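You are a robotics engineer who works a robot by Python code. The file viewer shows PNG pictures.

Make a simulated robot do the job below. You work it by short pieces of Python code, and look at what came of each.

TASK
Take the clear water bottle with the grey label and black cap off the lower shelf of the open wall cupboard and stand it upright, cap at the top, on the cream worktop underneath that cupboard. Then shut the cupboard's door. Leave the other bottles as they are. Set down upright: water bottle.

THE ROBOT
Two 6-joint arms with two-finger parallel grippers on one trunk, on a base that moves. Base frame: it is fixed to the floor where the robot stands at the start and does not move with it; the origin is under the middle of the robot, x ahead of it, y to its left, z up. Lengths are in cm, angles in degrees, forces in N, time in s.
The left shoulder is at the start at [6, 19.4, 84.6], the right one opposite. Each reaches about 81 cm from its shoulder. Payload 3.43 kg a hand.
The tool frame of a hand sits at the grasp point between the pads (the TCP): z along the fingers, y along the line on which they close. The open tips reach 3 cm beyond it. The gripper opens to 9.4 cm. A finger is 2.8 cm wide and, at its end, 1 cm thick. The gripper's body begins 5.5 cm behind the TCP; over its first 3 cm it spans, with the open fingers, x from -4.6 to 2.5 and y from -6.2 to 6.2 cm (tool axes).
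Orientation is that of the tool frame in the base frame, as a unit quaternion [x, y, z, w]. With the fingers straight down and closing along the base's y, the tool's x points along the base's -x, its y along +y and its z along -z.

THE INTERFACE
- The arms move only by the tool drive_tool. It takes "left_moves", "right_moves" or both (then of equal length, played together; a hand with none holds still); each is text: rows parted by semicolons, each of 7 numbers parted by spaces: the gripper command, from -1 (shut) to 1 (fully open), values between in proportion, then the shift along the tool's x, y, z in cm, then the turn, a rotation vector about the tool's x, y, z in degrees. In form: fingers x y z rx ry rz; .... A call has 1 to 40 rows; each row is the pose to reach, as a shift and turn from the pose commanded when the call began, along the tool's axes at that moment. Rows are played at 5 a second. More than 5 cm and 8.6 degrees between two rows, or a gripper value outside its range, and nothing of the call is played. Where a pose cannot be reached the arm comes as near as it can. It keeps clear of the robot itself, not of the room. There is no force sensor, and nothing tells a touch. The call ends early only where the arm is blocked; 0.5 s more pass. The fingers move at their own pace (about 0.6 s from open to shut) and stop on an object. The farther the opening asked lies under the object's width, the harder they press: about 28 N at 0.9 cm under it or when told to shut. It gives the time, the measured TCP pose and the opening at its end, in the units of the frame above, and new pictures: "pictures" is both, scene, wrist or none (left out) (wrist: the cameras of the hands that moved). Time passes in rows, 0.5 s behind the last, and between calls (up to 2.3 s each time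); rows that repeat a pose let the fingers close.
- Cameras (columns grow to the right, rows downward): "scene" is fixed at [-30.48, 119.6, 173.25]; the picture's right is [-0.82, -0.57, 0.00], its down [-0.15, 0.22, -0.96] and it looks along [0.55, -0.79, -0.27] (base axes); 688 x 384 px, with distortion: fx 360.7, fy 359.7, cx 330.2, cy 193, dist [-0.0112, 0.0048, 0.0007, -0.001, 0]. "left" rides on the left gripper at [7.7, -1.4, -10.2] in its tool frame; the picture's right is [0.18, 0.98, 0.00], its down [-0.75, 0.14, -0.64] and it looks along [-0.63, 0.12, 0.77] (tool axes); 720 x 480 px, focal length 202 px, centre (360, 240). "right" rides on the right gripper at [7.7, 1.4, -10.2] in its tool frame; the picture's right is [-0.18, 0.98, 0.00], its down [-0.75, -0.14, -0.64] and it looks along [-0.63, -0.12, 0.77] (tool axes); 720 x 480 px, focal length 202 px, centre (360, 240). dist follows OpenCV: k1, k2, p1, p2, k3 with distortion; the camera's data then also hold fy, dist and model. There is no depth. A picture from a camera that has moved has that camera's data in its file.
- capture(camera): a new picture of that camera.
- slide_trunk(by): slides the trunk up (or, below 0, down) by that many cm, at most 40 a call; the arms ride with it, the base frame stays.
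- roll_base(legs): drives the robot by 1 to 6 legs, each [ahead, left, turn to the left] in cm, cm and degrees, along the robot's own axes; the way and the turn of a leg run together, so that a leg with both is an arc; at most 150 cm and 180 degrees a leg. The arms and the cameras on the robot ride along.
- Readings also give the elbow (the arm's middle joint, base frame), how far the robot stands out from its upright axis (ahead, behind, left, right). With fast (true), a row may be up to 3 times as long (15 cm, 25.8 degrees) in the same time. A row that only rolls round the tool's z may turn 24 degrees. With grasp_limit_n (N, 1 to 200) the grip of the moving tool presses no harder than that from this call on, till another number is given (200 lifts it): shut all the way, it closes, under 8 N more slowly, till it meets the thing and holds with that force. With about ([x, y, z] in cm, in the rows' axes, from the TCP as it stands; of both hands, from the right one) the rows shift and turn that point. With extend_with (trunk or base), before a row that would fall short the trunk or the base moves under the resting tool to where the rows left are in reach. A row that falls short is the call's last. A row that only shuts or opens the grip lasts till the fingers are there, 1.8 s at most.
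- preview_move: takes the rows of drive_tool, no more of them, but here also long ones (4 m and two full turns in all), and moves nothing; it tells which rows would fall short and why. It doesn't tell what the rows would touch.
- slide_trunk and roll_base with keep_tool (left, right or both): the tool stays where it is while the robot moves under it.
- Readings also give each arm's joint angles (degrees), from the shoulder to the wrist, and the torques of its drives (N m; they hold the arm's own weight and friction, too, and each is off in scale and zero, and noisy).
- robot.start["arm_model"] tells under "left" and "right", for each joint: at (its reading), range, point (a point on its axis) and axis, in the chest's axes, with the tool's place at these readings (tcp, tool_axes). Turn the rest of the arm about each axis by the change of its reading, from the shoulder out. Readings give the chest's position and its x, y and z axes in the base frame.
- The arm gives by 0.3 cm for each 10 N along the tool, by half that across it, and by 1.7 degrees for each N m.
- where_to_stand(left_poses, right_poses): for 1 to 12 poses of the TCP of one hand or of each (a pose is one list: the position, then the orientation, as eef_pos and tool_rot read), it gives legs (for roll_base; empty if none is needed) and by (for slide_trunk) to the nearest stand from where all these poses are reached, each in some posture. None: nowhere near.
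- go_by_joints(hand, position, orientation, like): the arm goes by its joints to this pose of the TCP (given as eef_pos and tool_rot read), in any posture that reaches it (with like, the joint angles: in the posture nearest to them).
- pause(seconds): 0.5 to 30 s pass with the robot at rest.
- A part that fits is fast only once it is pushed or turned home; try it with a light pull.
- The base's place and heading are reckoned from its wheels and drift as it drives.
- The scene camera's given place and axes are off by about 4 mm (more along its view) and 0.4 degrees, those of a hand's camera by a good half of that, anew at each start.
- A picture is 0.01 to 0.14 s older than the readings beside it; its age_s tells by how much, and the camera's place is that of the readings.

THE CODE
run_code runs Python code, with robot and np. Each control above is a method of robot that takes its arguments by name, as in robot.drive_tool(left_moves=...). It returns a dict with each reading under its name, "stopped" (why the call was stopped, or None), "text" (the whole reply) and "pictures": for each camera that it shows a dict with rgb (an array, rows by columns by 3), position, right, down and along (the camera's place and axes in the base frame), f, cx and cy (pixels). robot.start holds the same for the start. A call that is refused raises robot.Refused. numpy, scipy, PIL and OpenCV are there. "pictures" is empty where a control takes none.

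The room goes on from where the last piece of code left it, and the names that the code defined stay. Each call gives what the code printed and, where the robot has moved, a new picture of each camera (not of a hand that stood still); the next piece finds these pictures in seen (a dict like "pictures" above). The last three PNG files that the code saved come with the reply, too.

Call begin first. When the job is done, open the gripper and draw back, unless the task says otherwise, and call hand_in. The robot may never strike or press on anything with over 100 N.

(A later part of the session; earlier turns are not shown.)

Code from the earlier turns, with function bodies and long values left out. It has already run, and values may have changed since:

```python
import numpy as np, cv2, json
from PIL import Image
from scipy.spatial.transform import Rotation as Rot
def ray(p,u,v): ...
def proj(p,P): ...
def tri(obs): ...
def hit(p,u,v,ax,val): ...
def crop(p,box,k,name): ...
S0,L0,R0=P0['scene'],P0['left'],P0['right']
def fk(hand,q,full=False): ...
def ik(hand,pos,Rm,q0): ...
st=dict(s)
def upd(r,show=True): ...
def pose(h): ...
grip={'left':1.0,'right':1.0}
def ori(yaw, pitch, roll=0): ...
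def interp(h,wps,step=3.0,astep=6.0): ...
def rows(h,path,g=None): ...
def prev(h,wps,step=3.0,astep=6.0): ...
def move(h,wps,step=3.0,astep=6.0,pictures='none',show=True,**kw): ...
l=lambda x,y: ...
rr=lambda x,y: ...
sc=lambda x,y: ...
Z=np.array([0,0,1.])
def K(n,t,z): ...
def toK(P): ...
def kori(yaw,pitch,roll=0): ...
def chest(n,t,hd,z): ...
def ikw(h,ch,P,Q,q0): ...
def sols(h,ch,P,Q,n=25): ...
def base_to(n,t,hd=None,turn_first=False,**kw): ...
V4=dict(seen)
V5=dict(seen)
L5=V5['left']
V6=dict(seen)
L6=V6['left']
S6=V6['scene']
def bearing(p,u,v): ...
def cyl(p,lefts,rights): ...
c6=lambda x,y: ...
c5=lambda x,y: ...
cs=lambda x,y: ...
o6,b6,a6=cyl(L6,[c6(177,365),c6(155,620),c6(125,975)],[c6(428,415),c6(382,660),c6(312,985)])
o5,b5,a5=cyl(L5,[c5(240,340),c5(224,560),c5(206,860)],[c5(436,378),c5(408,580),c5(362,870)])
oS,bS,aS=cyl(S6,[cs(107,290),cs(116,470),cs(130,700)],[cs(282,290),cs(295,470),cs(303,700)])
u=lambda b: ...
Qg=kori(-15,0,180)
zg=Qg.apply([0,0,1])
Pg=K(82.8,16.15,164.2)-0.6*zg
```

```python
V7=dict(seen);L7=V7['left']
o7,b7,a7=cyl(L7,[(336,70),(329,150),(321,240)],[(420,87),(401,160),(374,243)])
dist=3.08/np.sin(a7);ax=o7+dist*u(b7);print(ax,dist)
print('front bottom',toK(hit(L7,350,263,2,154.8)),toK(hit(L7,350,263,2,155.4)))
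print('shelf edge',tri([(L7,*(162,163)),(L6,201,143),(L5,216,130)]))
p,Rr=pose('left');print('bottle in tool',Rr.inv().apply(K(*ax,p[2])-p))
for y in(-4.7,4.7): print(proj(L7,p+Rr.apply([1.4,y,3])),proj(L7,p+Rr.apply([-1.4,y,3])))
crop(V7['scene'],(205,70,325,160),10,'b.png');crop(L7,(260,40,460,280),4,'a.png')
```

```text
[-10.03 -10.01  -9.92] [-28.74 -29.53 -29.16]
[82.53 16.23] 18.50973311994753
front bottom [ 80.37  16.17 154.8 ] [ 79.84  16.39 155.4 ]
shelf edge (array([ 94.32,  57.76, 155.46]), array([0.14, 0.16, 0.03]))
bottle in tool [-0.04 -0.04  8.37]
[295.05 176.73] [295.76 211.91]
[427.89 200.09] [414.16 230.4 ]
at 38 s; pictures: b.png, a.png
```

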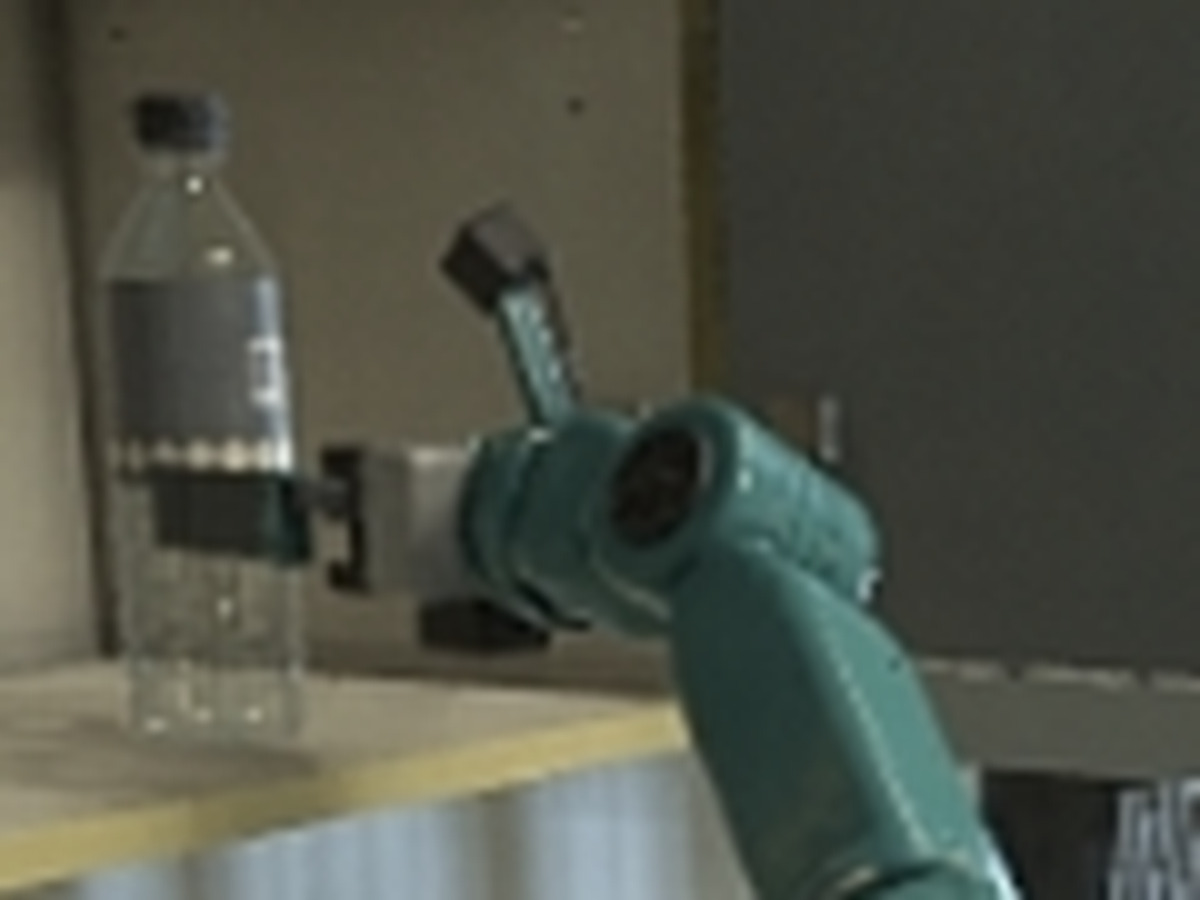

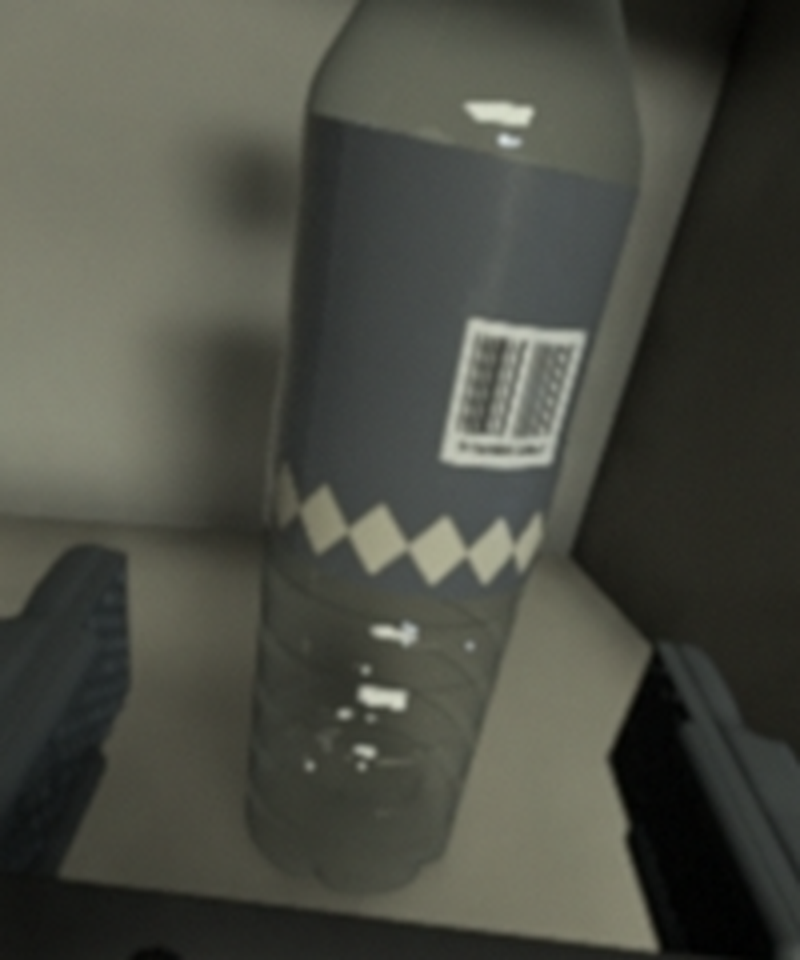

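```python
Pg=K(82.55,16.23,164.3)-0.3*zg
r=move('left',[(Pg,Qg)],1.2);print(toK(st['left_eef_pos']),toK(Pg))
def hold(h,g,n=5,**kw):
    grip[h]=g
    return upd(robot.drive_tool(**{h+'_moves':'; '.join(['%.3f 0 0 0 0 0 0'%g]*n)},**kw))
if not r['stopped']:
    r=hold('left',-1,7,grasp_limit_n=20);print(toK(st['left_eef_pos']))
```

```text
stopped: None | t 41.0 base [5.99, 24.9, -50.1] chest [5.88, 24.71, 115.58]
  left [78.26, 29.81, 164.12] [0.707, -0.032, 0.706, 0.032] open 9.41 q [17.0, 4.6, 0.0, 39.2, 136.9, -39.0, 14.8] elb [37.77, 35.82, 144.74] tq [-2.49, -8.12, -0.53, -5.7, -0.19, 1.36, 0.0]
  right [-7.32, -25.35, 135.44] [0.173, 0.981, 0.017, -0.09] open 9.38 q [12.2, -1.7, 0.0, 71.9, -28.5, 111.2, -50.8] elb [-12.42, -1.57, 145.13] tq [-1.81, -6.79, -0.71, -4.05, -0.22, 0.13, 0.0]
[ 82.16  16.2  164.12] [ 82.26  16.31 164.3 ]
stopped: None | t 44.0 base [5.99, 24.9, -50.1] chest [5.86, 24.7, 115.58]
  left [78.09, 29.86, 164.3] [0.708, -0.033, 0.705, 0.029] open 6.32 q [16.9, 4.7, 0.0, 38.6, 137.2, -39.6, 14.1] elb [38.09, 35.98, 144.51] tq [-2.59, -8.1, -0.68, -6.1, -0.15, 1.29, -0.06]
  right [-7.34, -25.35, 135.44] [0.173, 0.981, 0.017, -0.09] open 9.38 q [12.2, -1.7, 0.0, 71.9, -28.5, 111.2, -50.8] elb [-12.42, -1.57, 145.13] tq [-1.85, -6.66, -0.75, -4.09, -0.23, 0.15, 0.01]
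[ 82.    16.28 164.3 ]
at 44 s; pictures: scene, left
```

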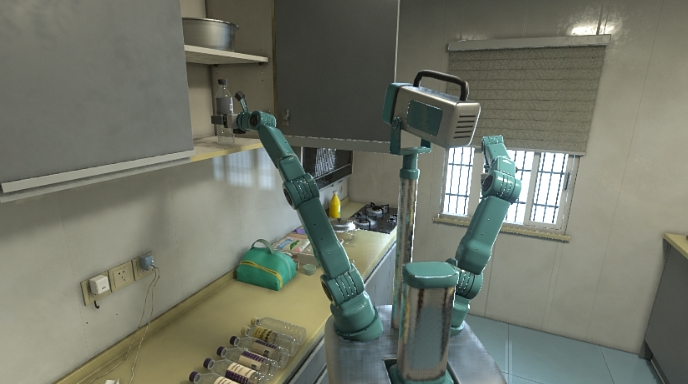

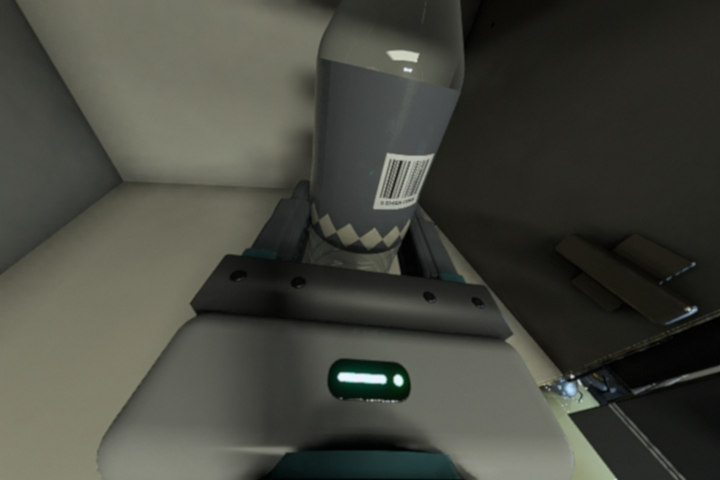

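```python
V8=dict(seen);Pgr,Qgr=pose('left')
r=move('left',[(Pgr+0.7*Z,Qg),(Pgr+1.4*Z-0.8*zg,Qg)],0.5,pictures='both');print(toK(st['left_eef_pos']))
a=Image.fromarray(V8['scene']['rgb']).crop((205,70,285,160)).resize((640,720),Image.LANCZOS);b=Image.fromarray(r['pictures']['scene']['rgb']).crop((205,70,285,160)).resize((640,720),Image.LANCZOS)
Image.fromarray(np.hstack([a,b])).save('a.png')
```

```text
stopped: None | t 45.4 base [5.99, 24.89, -50.1] chest [5.85, 24.71, 115.58]
  left [77.46, 29.94, 165.63] [0.705, -0.029, 0.708, 0.033] open 6.32 q [15.0, 6.2, 0.0, 33.1, 137.6, -43.1, 11.9] elb [38.54, 35.27, 144.46] tq [-2.37, -7.84, -0.69, -5.58, -0.12, 1.29, -0.05]
  right [-7.35, -25.34, 135.44] [0.173, 0.981, 0.017, -0.09] open 9.38 q [12.2, -1.7, 0.0, 71.9, -28.5, 111.2, -50.8] elb [-12.42, -1.57, 145.13] tq [-1.78, -6.63, -0.76, -4.12, -0.21, 0.14, 0.0]
[ 81.4   16.46 165.63]
at 45 s; pictures: scene, left, a.png
```

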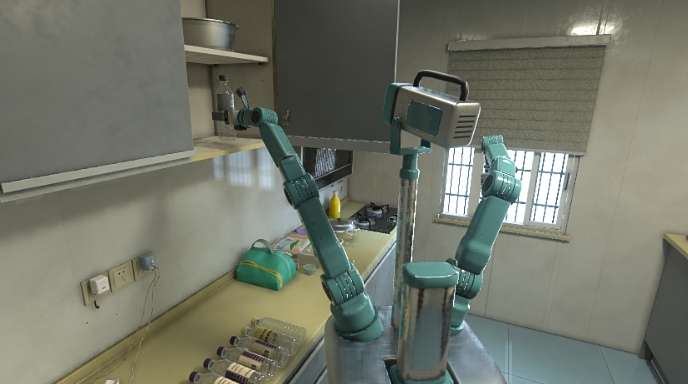

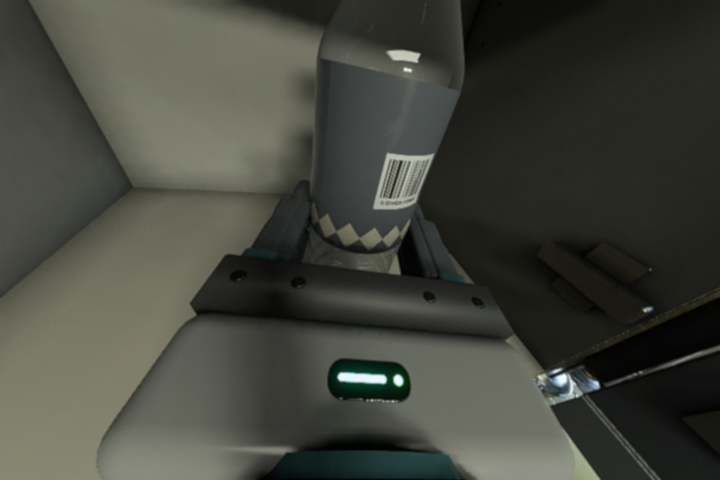

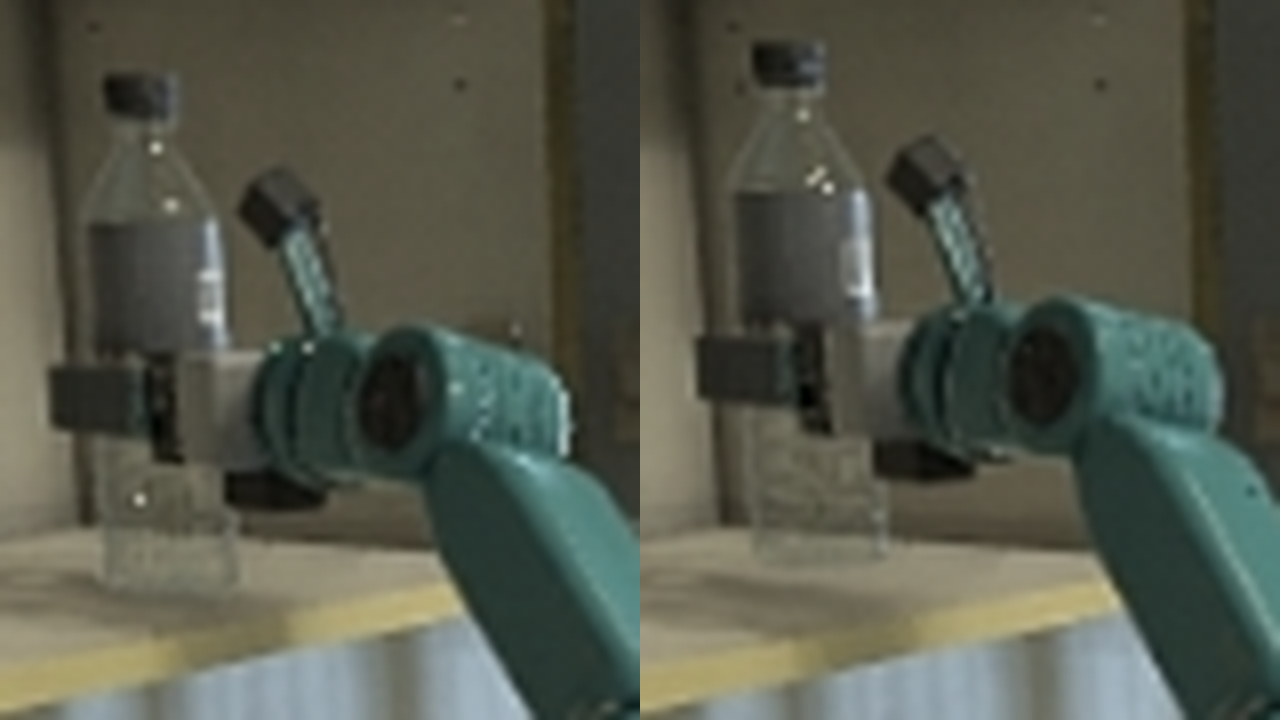

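```python
r=move('left',[(Pgr+1.7*Z-4*zg,Qg),(Pgr+1.7*Z-17*zg,Qg)],1.5);print(toK(st['left_eef_pos']))
```

```text
stopped: None | t 48.3 base [5.99, 24.89, -50.1] chest [5.87, 24.7, 115.58]
  left [60.99, 31.34, 166.03] [0.706, -0.035, 0.706, 0.034] open 6.32 q [-28.9, -21.4, 0.0, 71.3, 90.7, -67.3, 37.2] elb [31.14, 47.29, 143.21] tq [-0.36, 2.88, -0.72, -4.27, -0.65, 1.23, 0.02]
  right [-7.33, -25.36, 135.44] [0.173, 0.981, 0.017, -0.09] open 9.38 q [12.2, -1.7, 0.0, 71.9, -28.5, 111.2, -50.8] elb [-12.42, -1.57, 145.13] tq [-1.83, -6.86, -0.74, -3.98, -0.2, 0.09, 0.0]
[ 65.4   20.62 166.03]
at 48 s; pictures: scene, left
```

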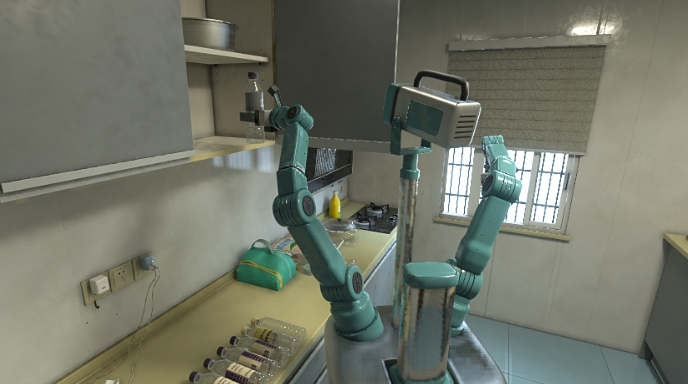

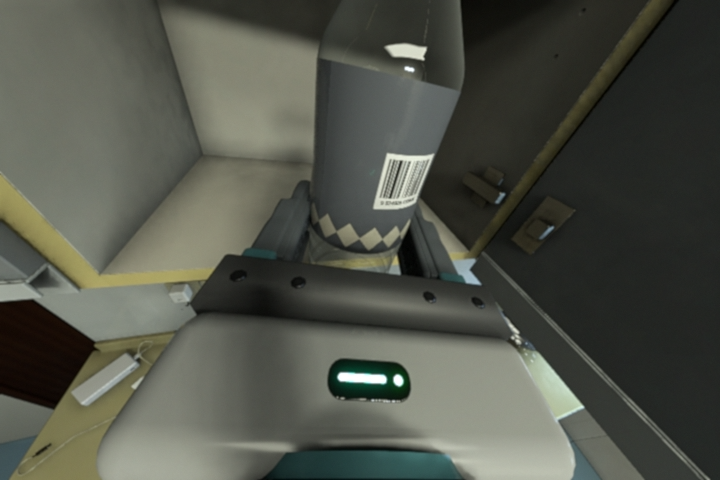

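```python
V9=dict(seen)
for cz in(85,75):
  for yaw in(0,15):
    ch=chest(0,24,-60,cz);print(cz,yaw)
    sols('left',ch,K(79,8,90.7),kori(yaw,0,180),14)
crop(V4['left'],(0,230,200,400),6,'a.png');crop(V5['left'],(40,280,200,430),7,'b.png');crop(V9['left'],(0,320,170,480),7,'c.png')
```

```text
85 0
   [ 28.  26.   0. 100.  34. -60. 142.] elbow [ 42.  24. 108.] wrist [59.  8. 91.]
   [  28.   26.    0.  100. -146.   60.  -38.] elbow [ 42.  24. 108.] wrist [59.  8. 91.]
85 15
   [ 23.  33.   0.  90.  51. -71. 131.] elbow [ 43.  20. 106.] wrist [59.  3. 91.]
   [  23.   33.    0.   90. -129.   71.  -49.] elbow [ 43.  20. 106.] wrist [59.  3. 91.]
75 0
   [ 24.  18.   0.  93.  44. -51. 126.] elbow [ 39.  26. 101.] wrist [59.  8. 91.]
   [  24.   18.    0.   93. -136.   51.  -54.] elbow [ 39.  26. 101.] wrist [59.  8. 91.]
75 15
   [ 19.  25.   0.  83.  58. -66. 116.] elbow [40. 22. 99.] wrist [59.  3. 91.]
   [  19.   25.    0.   83. -122.   66.  -64.] elbow [40. 22. 99.] wrist [59.  3. 91.]
at 48 s; pictures: a.png, b.png, c.png
```

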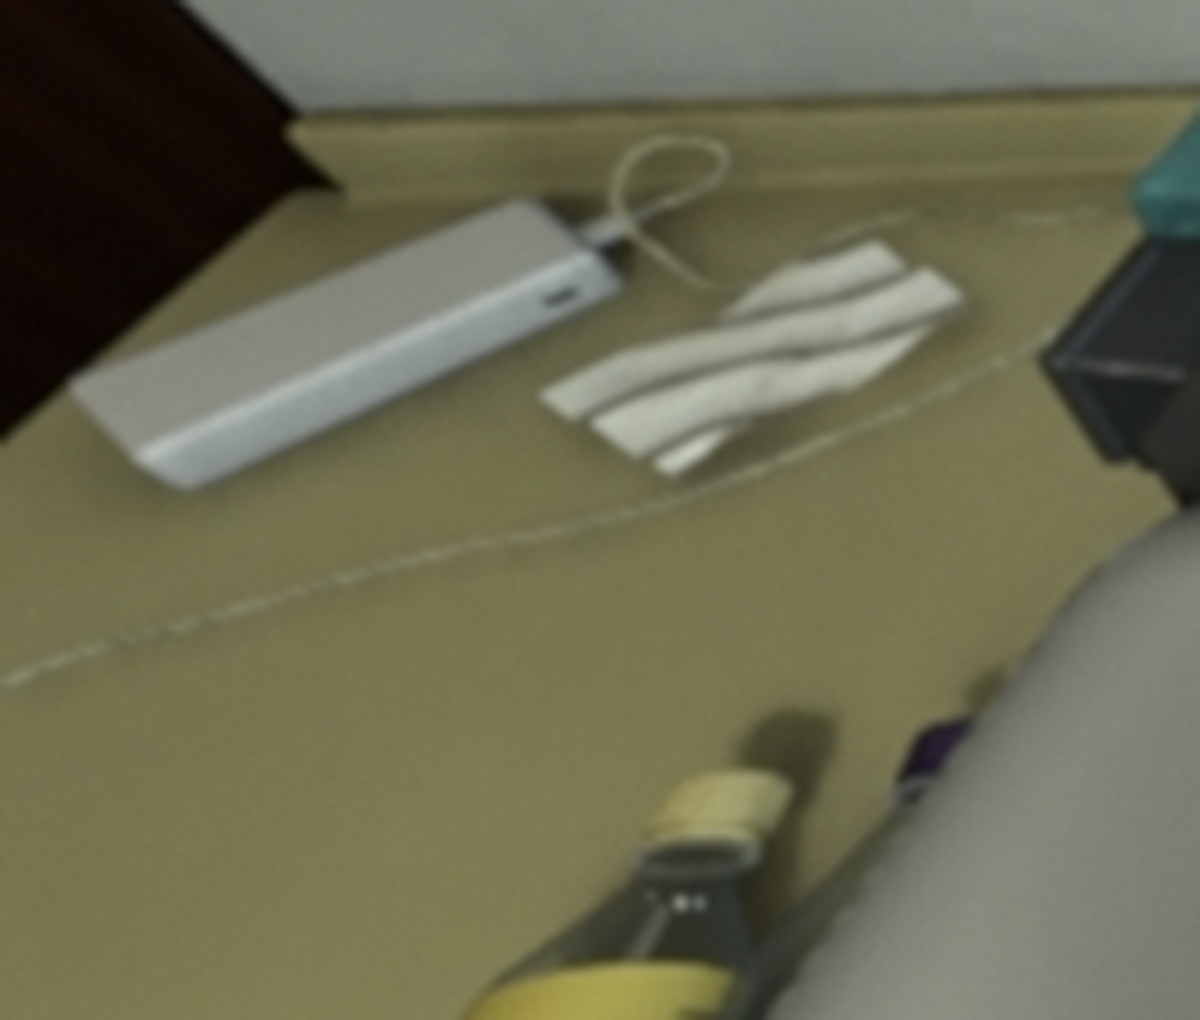

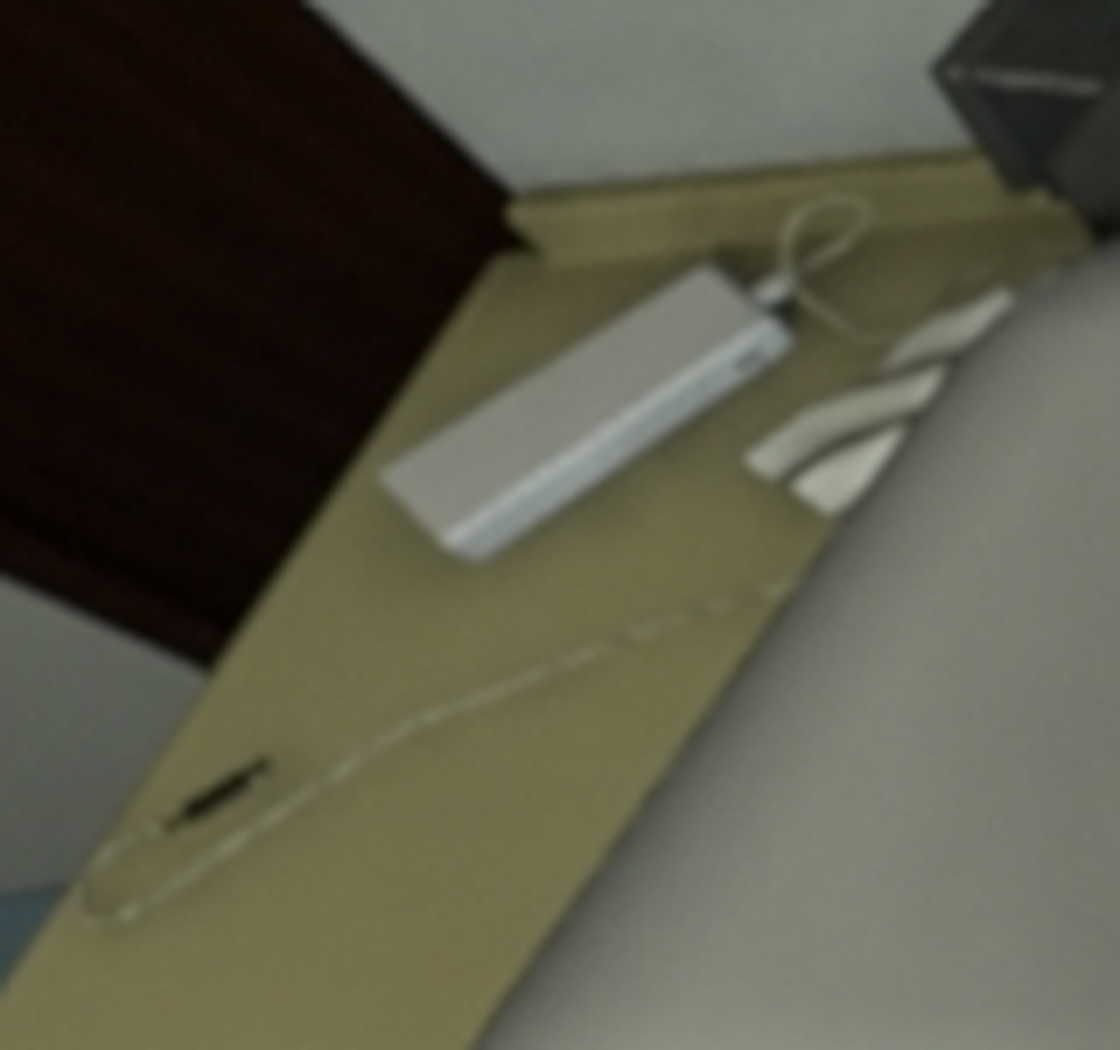

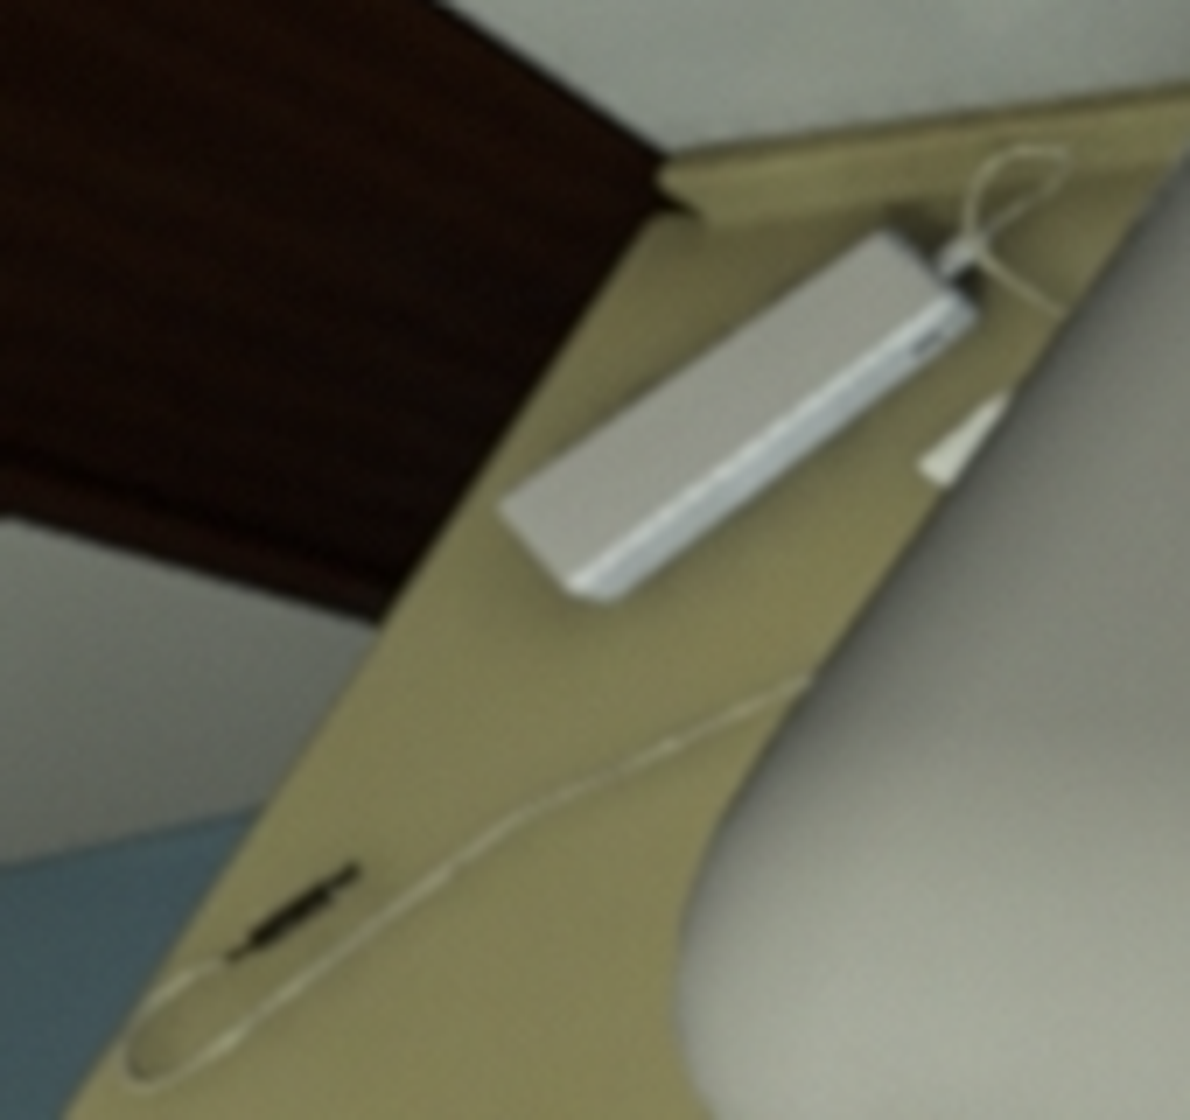

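```python
a4=lambda x,y:(V4['left'],x/6-.5,230+y/6-.5);a5=lambda x,y:(V5['left'],40+x/7-.5,280+y/7-.5);a9=lambda x,y:(V9['left'],x/7-.5,320+y/7-.5)
for obs in([a4(185,491),a5(478,562),a9(607,605)],[a4(542,398),a5(746,458),a9(920,464)],[a5(215,795),a9(290,915),(L0,600,292)],[a4(628,284),a5(793,338),a9(977,315)]):
    P,e=tri(obs);print(toK(P),e)
r=base_to(0,24)
r=upd(robot.slide_trunk(by=-35));print(toK(st['left_eef_pos']))
```

```text
[88.03 86.2  81.62] [0.06 0.16 0.1 ]
[91.28 77.18 81.61] [0.05 0.14 0.1 ]
[79.41 91.13 81.29] [0.16 0.35 0.49]
[97.97 77.73 81.45] [0.15 0.12 0.06]
[[-5.490137911305362, -8.488521870004343, 0.0]]
stopped: None | t 50.7 base [-4.08, 23.61, -50.2] chest [-3.88, 23.35, 115.69]
  left [51.34, 30.33, 165.9] [0.708, -0.037, 0.705, 0.035] open 6.32 q [-28.8, -21.3, 0.0, 71.0, 90.9, -67.2, 37.1] elb [20.9, 46.43, 143.27] tq [-0.32, 2.51, -0.67, -4.04, -0.62, 1.26, -0.04]
  right [-17.2, -26.16, 135.51] [0.174, 0.98, 0.016, -0.09] open 9.38 q [12.1, -1.8, 0.0, 72.0, -28.5, 111.2, -50.7] elb [-22.61, -3.02, 145.18] tq [-2.08, -6.8, -0.73, -4.04, -0.33, 0.14, 0.04]
[  0.11  23.67 115.69] -59.900000000000006
stopped: None | t 55.6 base [-4.07, 23.62, -50.2] chest [-4.04, 23.54, 80.68]
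  left [51.08, 30.3, 131.0] [0.707, -0.034, 0.706, 0.033] open 6.32 q [-28.8, -21.1, 0.0, 70.7, 90.9, -67.2, 37.0] elb [21.26, 46.06, 108.12] tq [-0.31, 2.25, -0.63, -4.2, -0.78, 1.24, 0.04]
  right [-17.06, -26.43, 100.41] [0.174, 0.98, 0.017, -0.09] open 9.38 q [12.0, -1.7, 0.0, 71.8, -28.6, 111.4, -50.7] elb [-22.67, -2.79, 110.43] tq [-1.47, -6.87, -0.75, -3.84, -0.2, 0.07, 0.05]
[ 55.45  21.26 131.  ]
at 56 s; pictures: scene, right, left
```

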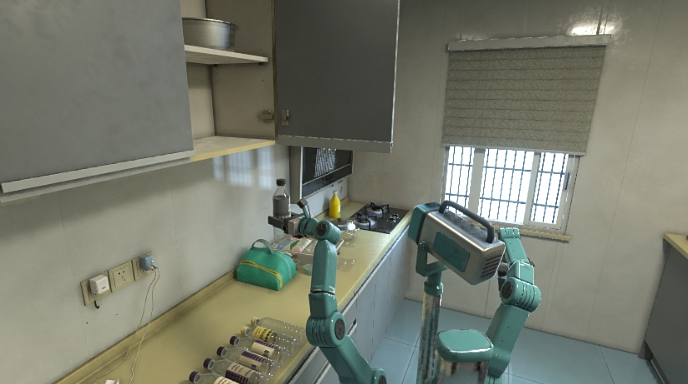

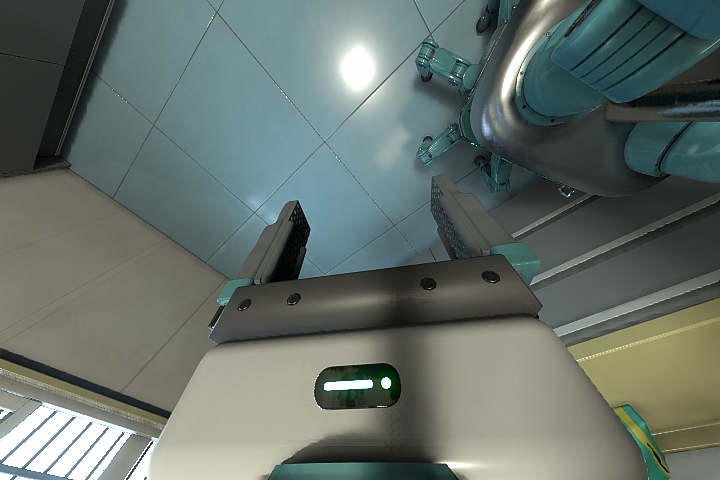

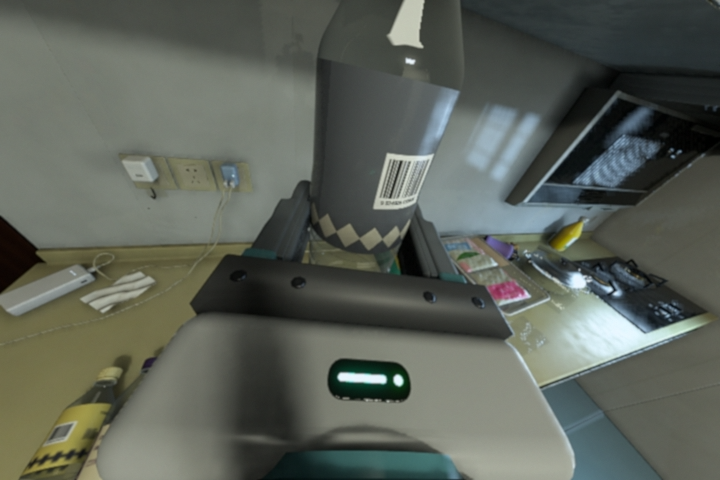

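```python
def curch():
    return np.array(st['chest position']),Rot.from_matrix(np.array(st['chest axes']).T)
def sim(h,wps,step=4,astep=8,ch=None):
    q=np.array(st[h+'_joint angles']);ch=ch or curch()
    for P,Q in interp(h,wps,step,astep):
        q,e,pp=ikw(h,ch,P,Q,q);print(toK(P).round(0),q.round(0),'%.2f'%e,'elb',pp[3].round(0),'wr',pp[5].round(0))
Qp=kori(5,0,180)
w=[(K(70,12,122),kori(-3,0,180)),(K(79,8.5,108),Qp),(K(79,8.5,99),Qp)]
sim('left',w+[(K(79,8.5,90.3),Qp),(K(68,7.5,91.3),Qp),(K(66,7.5,112),Qp)]);prev('left',w,2)
```

```text
[ 58.  19. 129.] [-16. -19.   0.  74.  94. -58.  43.] 0.00 elb [ 27.  41. 109.] wr [ 38.  24. 129.]
[ 61.  18. 127.] [ -7. -16.   0.  75.  94. -52.  49.] 0.00 elb [ 27.  39. 110.] wr [ 41.  21. 127.]
[ 64.  16. 126.] [ -1. -12.   0.  75.  92. -49.  55.] 0.00 elb [ 28.  36. 111.] wr [ 44.  19. 126.]
[ 67.  14. 124.] [  3.  -6.   0.  73.  89. -48.  61.] 0.00 elb [ 29.  34. 111.] wr [ 47.  16. 124.]
[ 70.  12. 122.] [  6.  -1.   0.  70.  86. -47.  66.] 0.00 elb [ 31.  31. 111.] wr [ 50.  13. 122.]
[ 72.  11. 119.] [  9.   2.   0.  73.  81. -46.  74.] 0.00 elb [ 32.  30. 110.] wr [ 51.  12. 119.]
[ 74.  11. 116.] [ 11.   4.   0.  75.  77. -46.  81.] 0.00 elb [ 33.  29. 110.] wr [ 53.  11. 116.]
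[ 75.  10. 114.] [ 14.   8.   0.  75.  72. -47.  87.] 0.00 elb [ 34.  28. 109.] wr [ 55.   9. 114.]
[ 77.   9. 111.] [ 16.  11.   0.  75.  69. -48.  93.] 0.00 elb [ 36.  27. 108.] wr [ 57.   8. 111.]
[ 79.   8. 108.] [ 17.  16.   0.  74.  66. -49.  97.] 0.00 elb [ 37.  25. 107.] wr [ 59.   7. 108.]
[ 79.   8. 105.] [ 19.  16.   0.  80.  61. -50. 105.] 0.00 elb [ 37.  26. 107.] wr [ 59.   7. 105.]
[ 79.   8. 102.] [ 20.  16.   0.  84.  57. -52. 112.] 0.00 elb [ 38.  25. 107.] wr [ 59.   7. 102.]
[79.  8. 99.] [ 21.  18.   0.  88.  52. -54. 118.] 0.00 elb [ 38.  25. 107.] wr [59.  7. 99.]
[79.  8. 96.] [ 23.  19.   0.  91.  49. -56. 123.] 0.00 elb [ 39.  25. 106.] wr [59.  7. 96.]
[79.  8. 93.] [ 24.  21.   0.  94.  46. -58. 128.] 0.00 elb [ 40.  24. 105.] wr [59.  7. 93.]
[79.  8. 90.] [ 25.  24.   0.  96.  43. -60. 133.] 0.00 elb [ 41.  24. 104.] wr [59.  7. 90.]
[75.  8. 91.] [ 22.  20.   0. 104.  44. -65. 134.] 0.00 elb [ 39.  24. 106.] wr [55.  6. 91.]
[72.  8. 91.] [ 18.  17.   0. 111.  46. -70. 134.] 0.00 elb [ 38.  25. 107.] wr [51.  6. 91.]
[68.  7. 91.] [ 14.  14.   0. 117.  49. -75. 135.] 0.00 elb [ 36.  26. 108.] wr [48.  6. 91.]
[68.  7. 95.] [ 11.  10.   0. 115.  52. -73. 129.] 0.00 elb [ 35.  27. 109.] wr [47.  6. 95.]
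[67.  7. 98.] [  9.   7.   0. 112.  55. -71. 122.] 0.00 elb [ 34.  28. 110.] wr [47.  6. 98.]
[ 67.   7. 102.] [  7.   5.   0. 108.  58. -69. 116.] 0.00 elb [ 33.  29. 110.] wr [ 47.   6. 102.]
[ 67.   7. 105.] [  4.   3.   0. 104.  62. -68. 109.] 0.00 elb [ 32.  30. 110.] wr [ 46.   6. 105.]
[ 66.   7. 109.] [  2.   2.   0.  99.  65. -67. 101.] 0.00 elb [ 32.  30. 110.] wr [ 46.   6. 109.]
[ 66.   7. 112.] [ -1.   1.   0.  93.  68. -67.  94.] 0.00 elb [ 31.  30. 111.] wr [ 46.   6. 112.]
24 every row is in reach
at 56 s; pictures: scene
```

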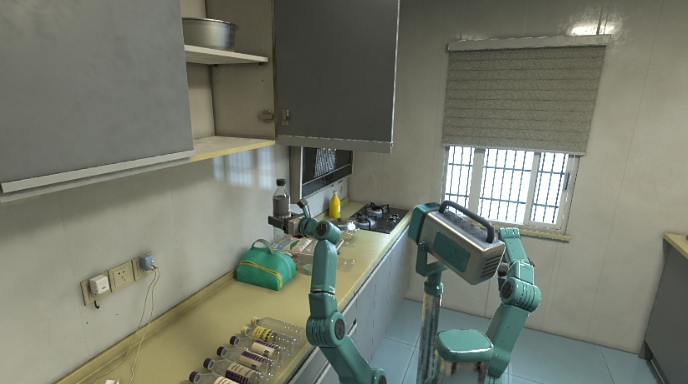

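```python
r=move('left',w,2,pictures='both');print(toK(st['left_eef_pos']))
V10=r['pictures'];crop(V10['scene'],(190,220,370,384),6,'a.png')
```

```text
stopped: None | t 60.9 base [-4.07, 23.62, -50.2] chest [-4.05, 23.55, 80.68]
  left [76.35, 21.62, 99.05] [0.702, 0.088, 0.701, -0.089] open 6.32 q [21.4, 17.7, 0.0, 87.7, 52.5, -53.0, 117.5] elb [33.58, 30.99, 106.35] tq [-3.72, -13.11, -0.63, -7.71, -0.81, -0.33, -0.04]
  right [-17.09, -26.41, 100.38] [0.174, 0.98, 0.017, -0.09] open 9.38 q [12.0, -1.8, 0.0, 72.0, -28.5, 111.3, -50.6] elb [-22.67, -2.79, 110.43] tq [-1.74, -6.84, -0.77, -3.94, -0.23, 0.12, 0.0]
[78.9   8.45 99.05]
at 61 s; pictures: scene, left, a.png
```

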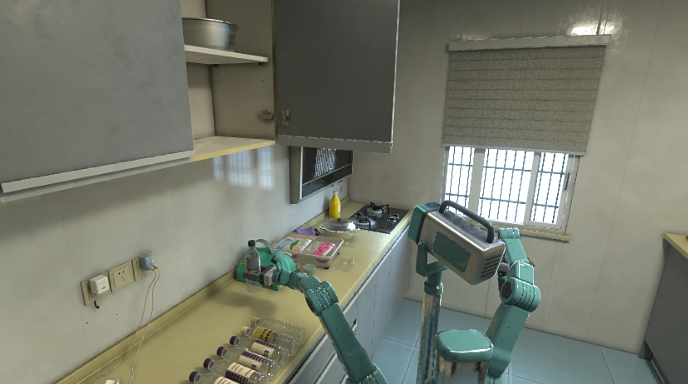

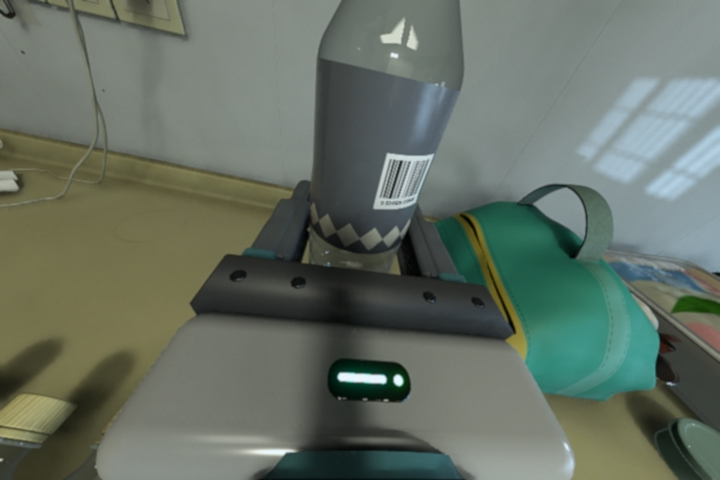

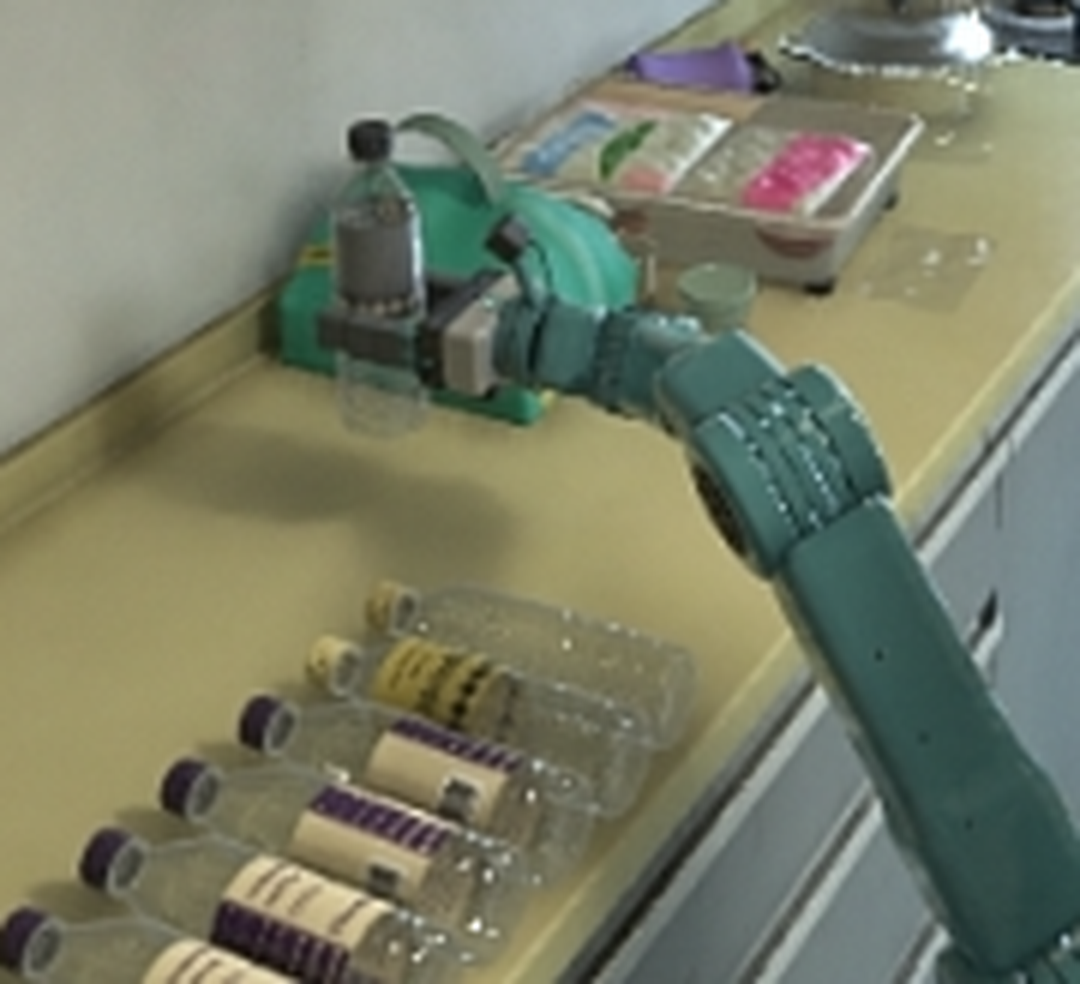

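```python
L10=V10['left']
print('cap1',toK(hit(L10,42,415,2,84.8)),'bag',toK(hit(L10,525,390,2,82)),toK(hit(L10,525,360,2,88)))
def slip(pa,pb):
    g=lambda p:cv2.cvtColor(p['rgb'],cv2.COLOR_RGB2GRAY).astype(np.float32)
    a,b=g(pa),g(pb);out=[]
    for (x0,y0,x1,y1) in((378,150,425,212),(325,212,395,246)):
        m=cv2.matchTemplate(b[y0-12:y1+12,x0-12:x1+12],a[y0:y1,x0:x1],cv2.TM_CCOEFF_NORMED)
        j,i=np.unravel_index(m.argmax(),m.shape)
        sub=lambda l,c,r_:0.5*(l-r_)/(l-2*c+r_)
        dx=sub(*m[j,i-1:i+2]) if 0<i<24 else 0;dy=sub(*m[j-1:j+2,i]) if 0<j<24 else 0
        out+= [i-12+dx,j-12+dy]
    return np.array(out)
print('slip since grasp',slip(V8['left'],L10))
r=move('left',[(K(79,8.5,92),Qp)],1.0,pictures='both');print(toK(st['left_eef_pos']))
V11=r['pictures'];print(slip(L10,V11['left']));crop(V11['scene'],(220,240,330,340),9,'a.png')
```

```text
cap1 [70.36 27.28 84.8 ] bag [ 77.74 -14.68  82.  ] [ 78.27 -10.51  88.  ]
slip since grasp [ 0.04  0.05  0.18 -0.28]
stopped: None | t 62.8 base [-4.07, 23.62, -50.2] chest [-4.05, 23.56, 80.68]
  left [76.61, 21.75, 91.91] [0.701, 0.091, 0.701, -0.092] open 6.32 q [24.4, 22.6, 0.0, 94.1, 44.6, -58.8, 129.9] elb [35.73, 30.32, 104.71] tq [-4.51, -13.57, -0.58, -7.22, -0.74, -0.62, -0.05]
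  right [-17.08, -26.41, 100.38] [0.174, 0.98, 0.017, -0.09] open 9.38 q [12.0, -1.8, 0.0, 72.0, -28.5, 111.3, -50.6] elb [-22.67, -2.79, 110.43] tq [-1.83, -6.66, -0.78, -3.99, -0.25, 0.14, 0.01]
[79.18  8.53 91.91]
[-0.01  0.    0.04  0.06]
at 63 s; pictures: scene, left, a.png
```

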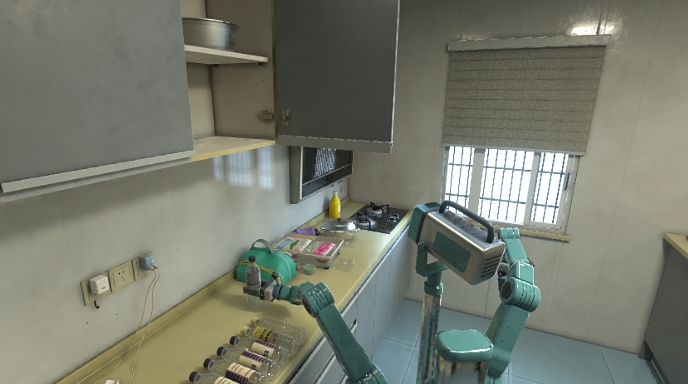

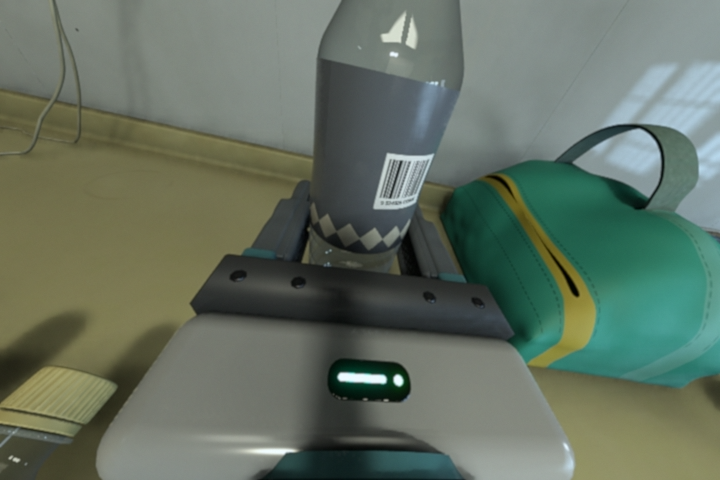

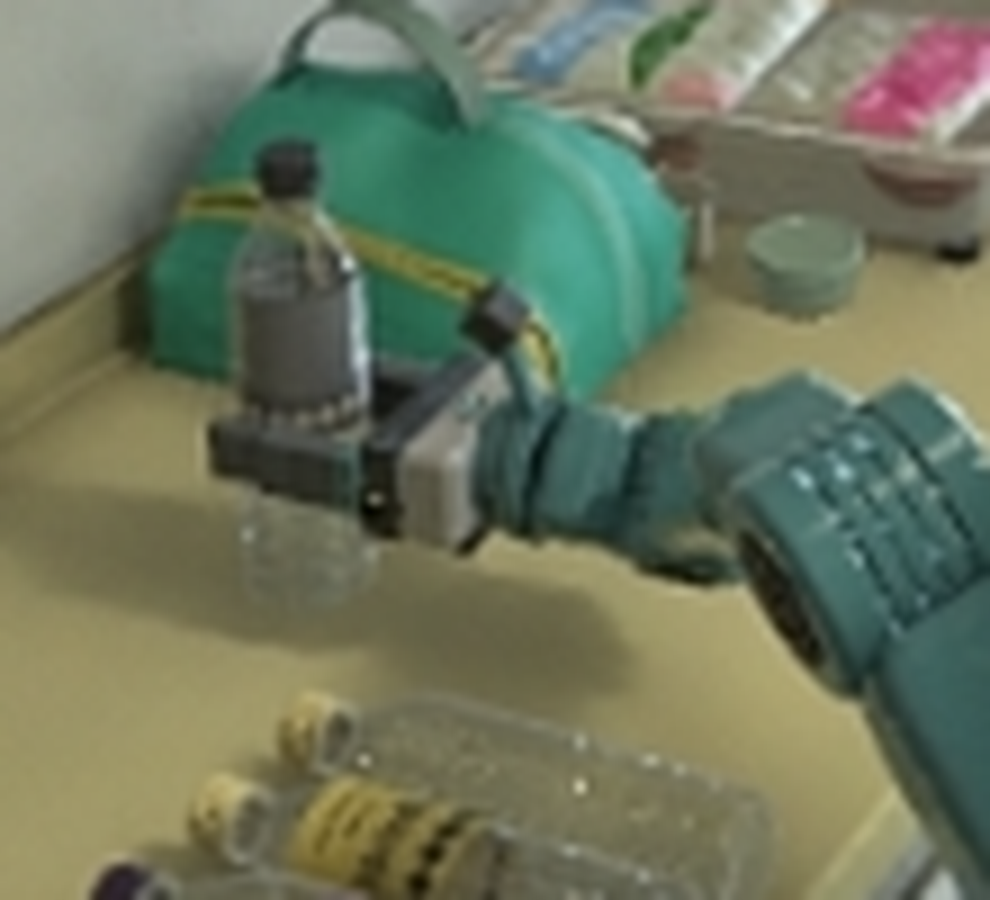

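```python
print('tool x',pose('left')[1].apply([1,0,0]))
r=hold('left',-1,3,grasp_limit_n=7,pictures='wrist');ref=r['pictures']['left'];print(slip(V11['left'],ref))
tq0=np.array(st['left_joint torques'])
for i in range(8):
    r=upd(robot.drive_tool(left_moves='-1 -0.15 0 0 0 0 0; -1 -0.3 0 0 0 0 0',pictures='wrist'),False)
    sl=slip(ref,r['pictures']['left']);dt=np.array(st['left_joint torques'])-tq0
    print(i,toK(st['left_eef_pos']),st['left_opening'],sl,dt,r['stopped'])
    if np.abs(sl).max()>0.7 or dt[1]>3.0 or r['stopped']: break
```

```text
tool x [ 0. -0.  1.]
stopped: None | t 63.6 base [-4.07, 23.61, -50.2] chest [-4.05, 23.55, 80.68]
  left [76.6, 21.72, 91.9] [0.701, 0.091, 0.701, -0.093] open 6.43 q [24.4, 22.6, 0.0, 94.1, 44.7, -58.9, 129.9] elb [35.73, 30.32, 104.71] tq [-4.25, -14.08, -0.66, -7.05, -0.8, -0.64, 0.0]
  right [-17.09, -26.41, 100.38] [0.174, 0.98, 0.017, -0.09] open 9.38 q [12.0, -1.8, 0.0, 72.0, -28.5, 111.3, -50.6] elb [-22.67, -2.79, 110.43] tq [-1.82, -6.64, -0.76, -4.05, -0.23, 0.14, 0.0]
[0.42 0.42 0.15 0.1 ]
0 [79.06  8.33 91.69] 6.44 [0.03 0.03 0.03 0.02] [ 0.08  0.2   0.    0.2  -0.07 -0.08 -0.01] None
1 [78.96  8.56 91.33] 6.44 [0.03 0.04 0.03 0.02] [ 0.23 -0.48 -0.18  0.3  -0.05  0.    0.  ] None
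2 [79.11  8.48 91.03] 6.44 [0.03 0.04 0.03 0.02] [ 0.16  0.26  0.06  0.23 -0.04 -0.1   0.03] None
3 [79.07  8.5  90.98] 6.44 [0.03 0.04 0.03 0.02] [ 0.51  1.8   0.06  1.62  0.51  0.44 -0.02] None
4 [79.04  8.49 90.97] 6.44 [0.02 0.02 0.01 0.01] [ 1.89  4.91 -0.03  4.07  1.19  1.1  -0.08] None
at 68 s; pictures: scene, left
```

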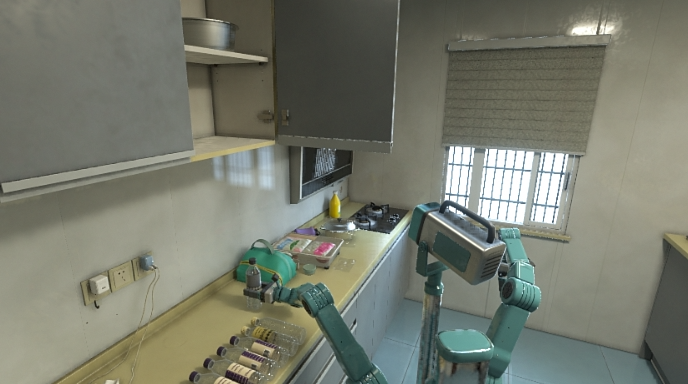

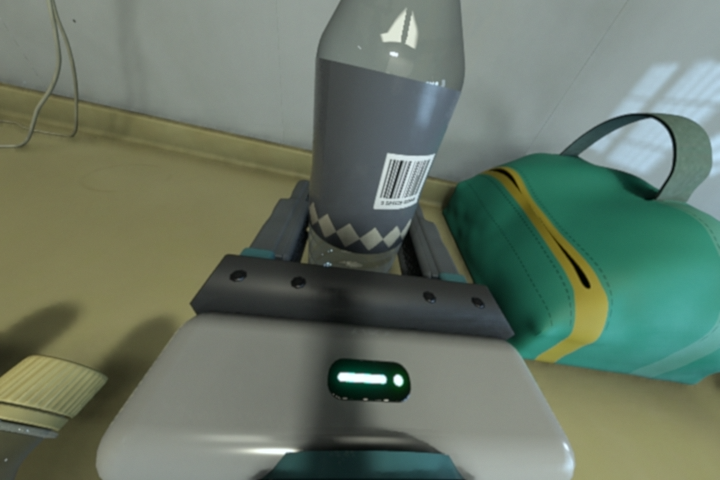

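```python
r=upd(robot.drive_tool(left_moves='-1 0.2 0 0 0 0 0; -1 0.4 0 0 0 0 0'),False);print(toK(st['left_eef_pos']),st['left_tool_rot'],np.array(st['left_joint torques'])-tq0)
r=upd(robot.drive_tool(left_moves='; '.join('%.2f 0 0 0 0 0 0'%g for g in(0.36,0.36,0.45,0.45,0.55,0.7,0.85,1,1)),pictures='both'));grip['left']=1.0
V12=r['pictures'];print(slip(ref,V12['left']));crop(V12['scene'],(220,240,330,340),9,'a.png')
```

```text
[79.08  8.49 90.98] [0.701, 0.091, 0.702, -0.091] [ 0.37  1.15 -0.04  1.44  0.27  0.33  0.01]
stopped: None | t 70.5 base [-4.07, 23.61, -50.2] chest [-4.1, 23.57, 80.56]
  left [76.61, 21.63, 90.79] [0.701, 0.092, 0.701, -0.092] open 9.35 q [24.9, 23.5, 0.0, 95.0, 43.5, -59.9, 131.7] elb [36.04, 30.38, 104.26] tq [-4.26, -14.31, -0.62, -6.86, -0.79, -0.65, 0.01]
  right [-17.31, -26.48, 100.45] [0.174, 0.98, 0.017, -0.09] open 9.38 q [12.1, -1.8, 0.0, 72.0, -28.5, 111.3, -50.7] elb [-22.67, -2.79, 110.43] tq [-1.8, -6.72, -0.76, -4.08, -0.22, 0.14, 0.01]
[ 1.01 -2.    0.25 -0.98]
at 71 s; pictures: scene, left, a.png
```

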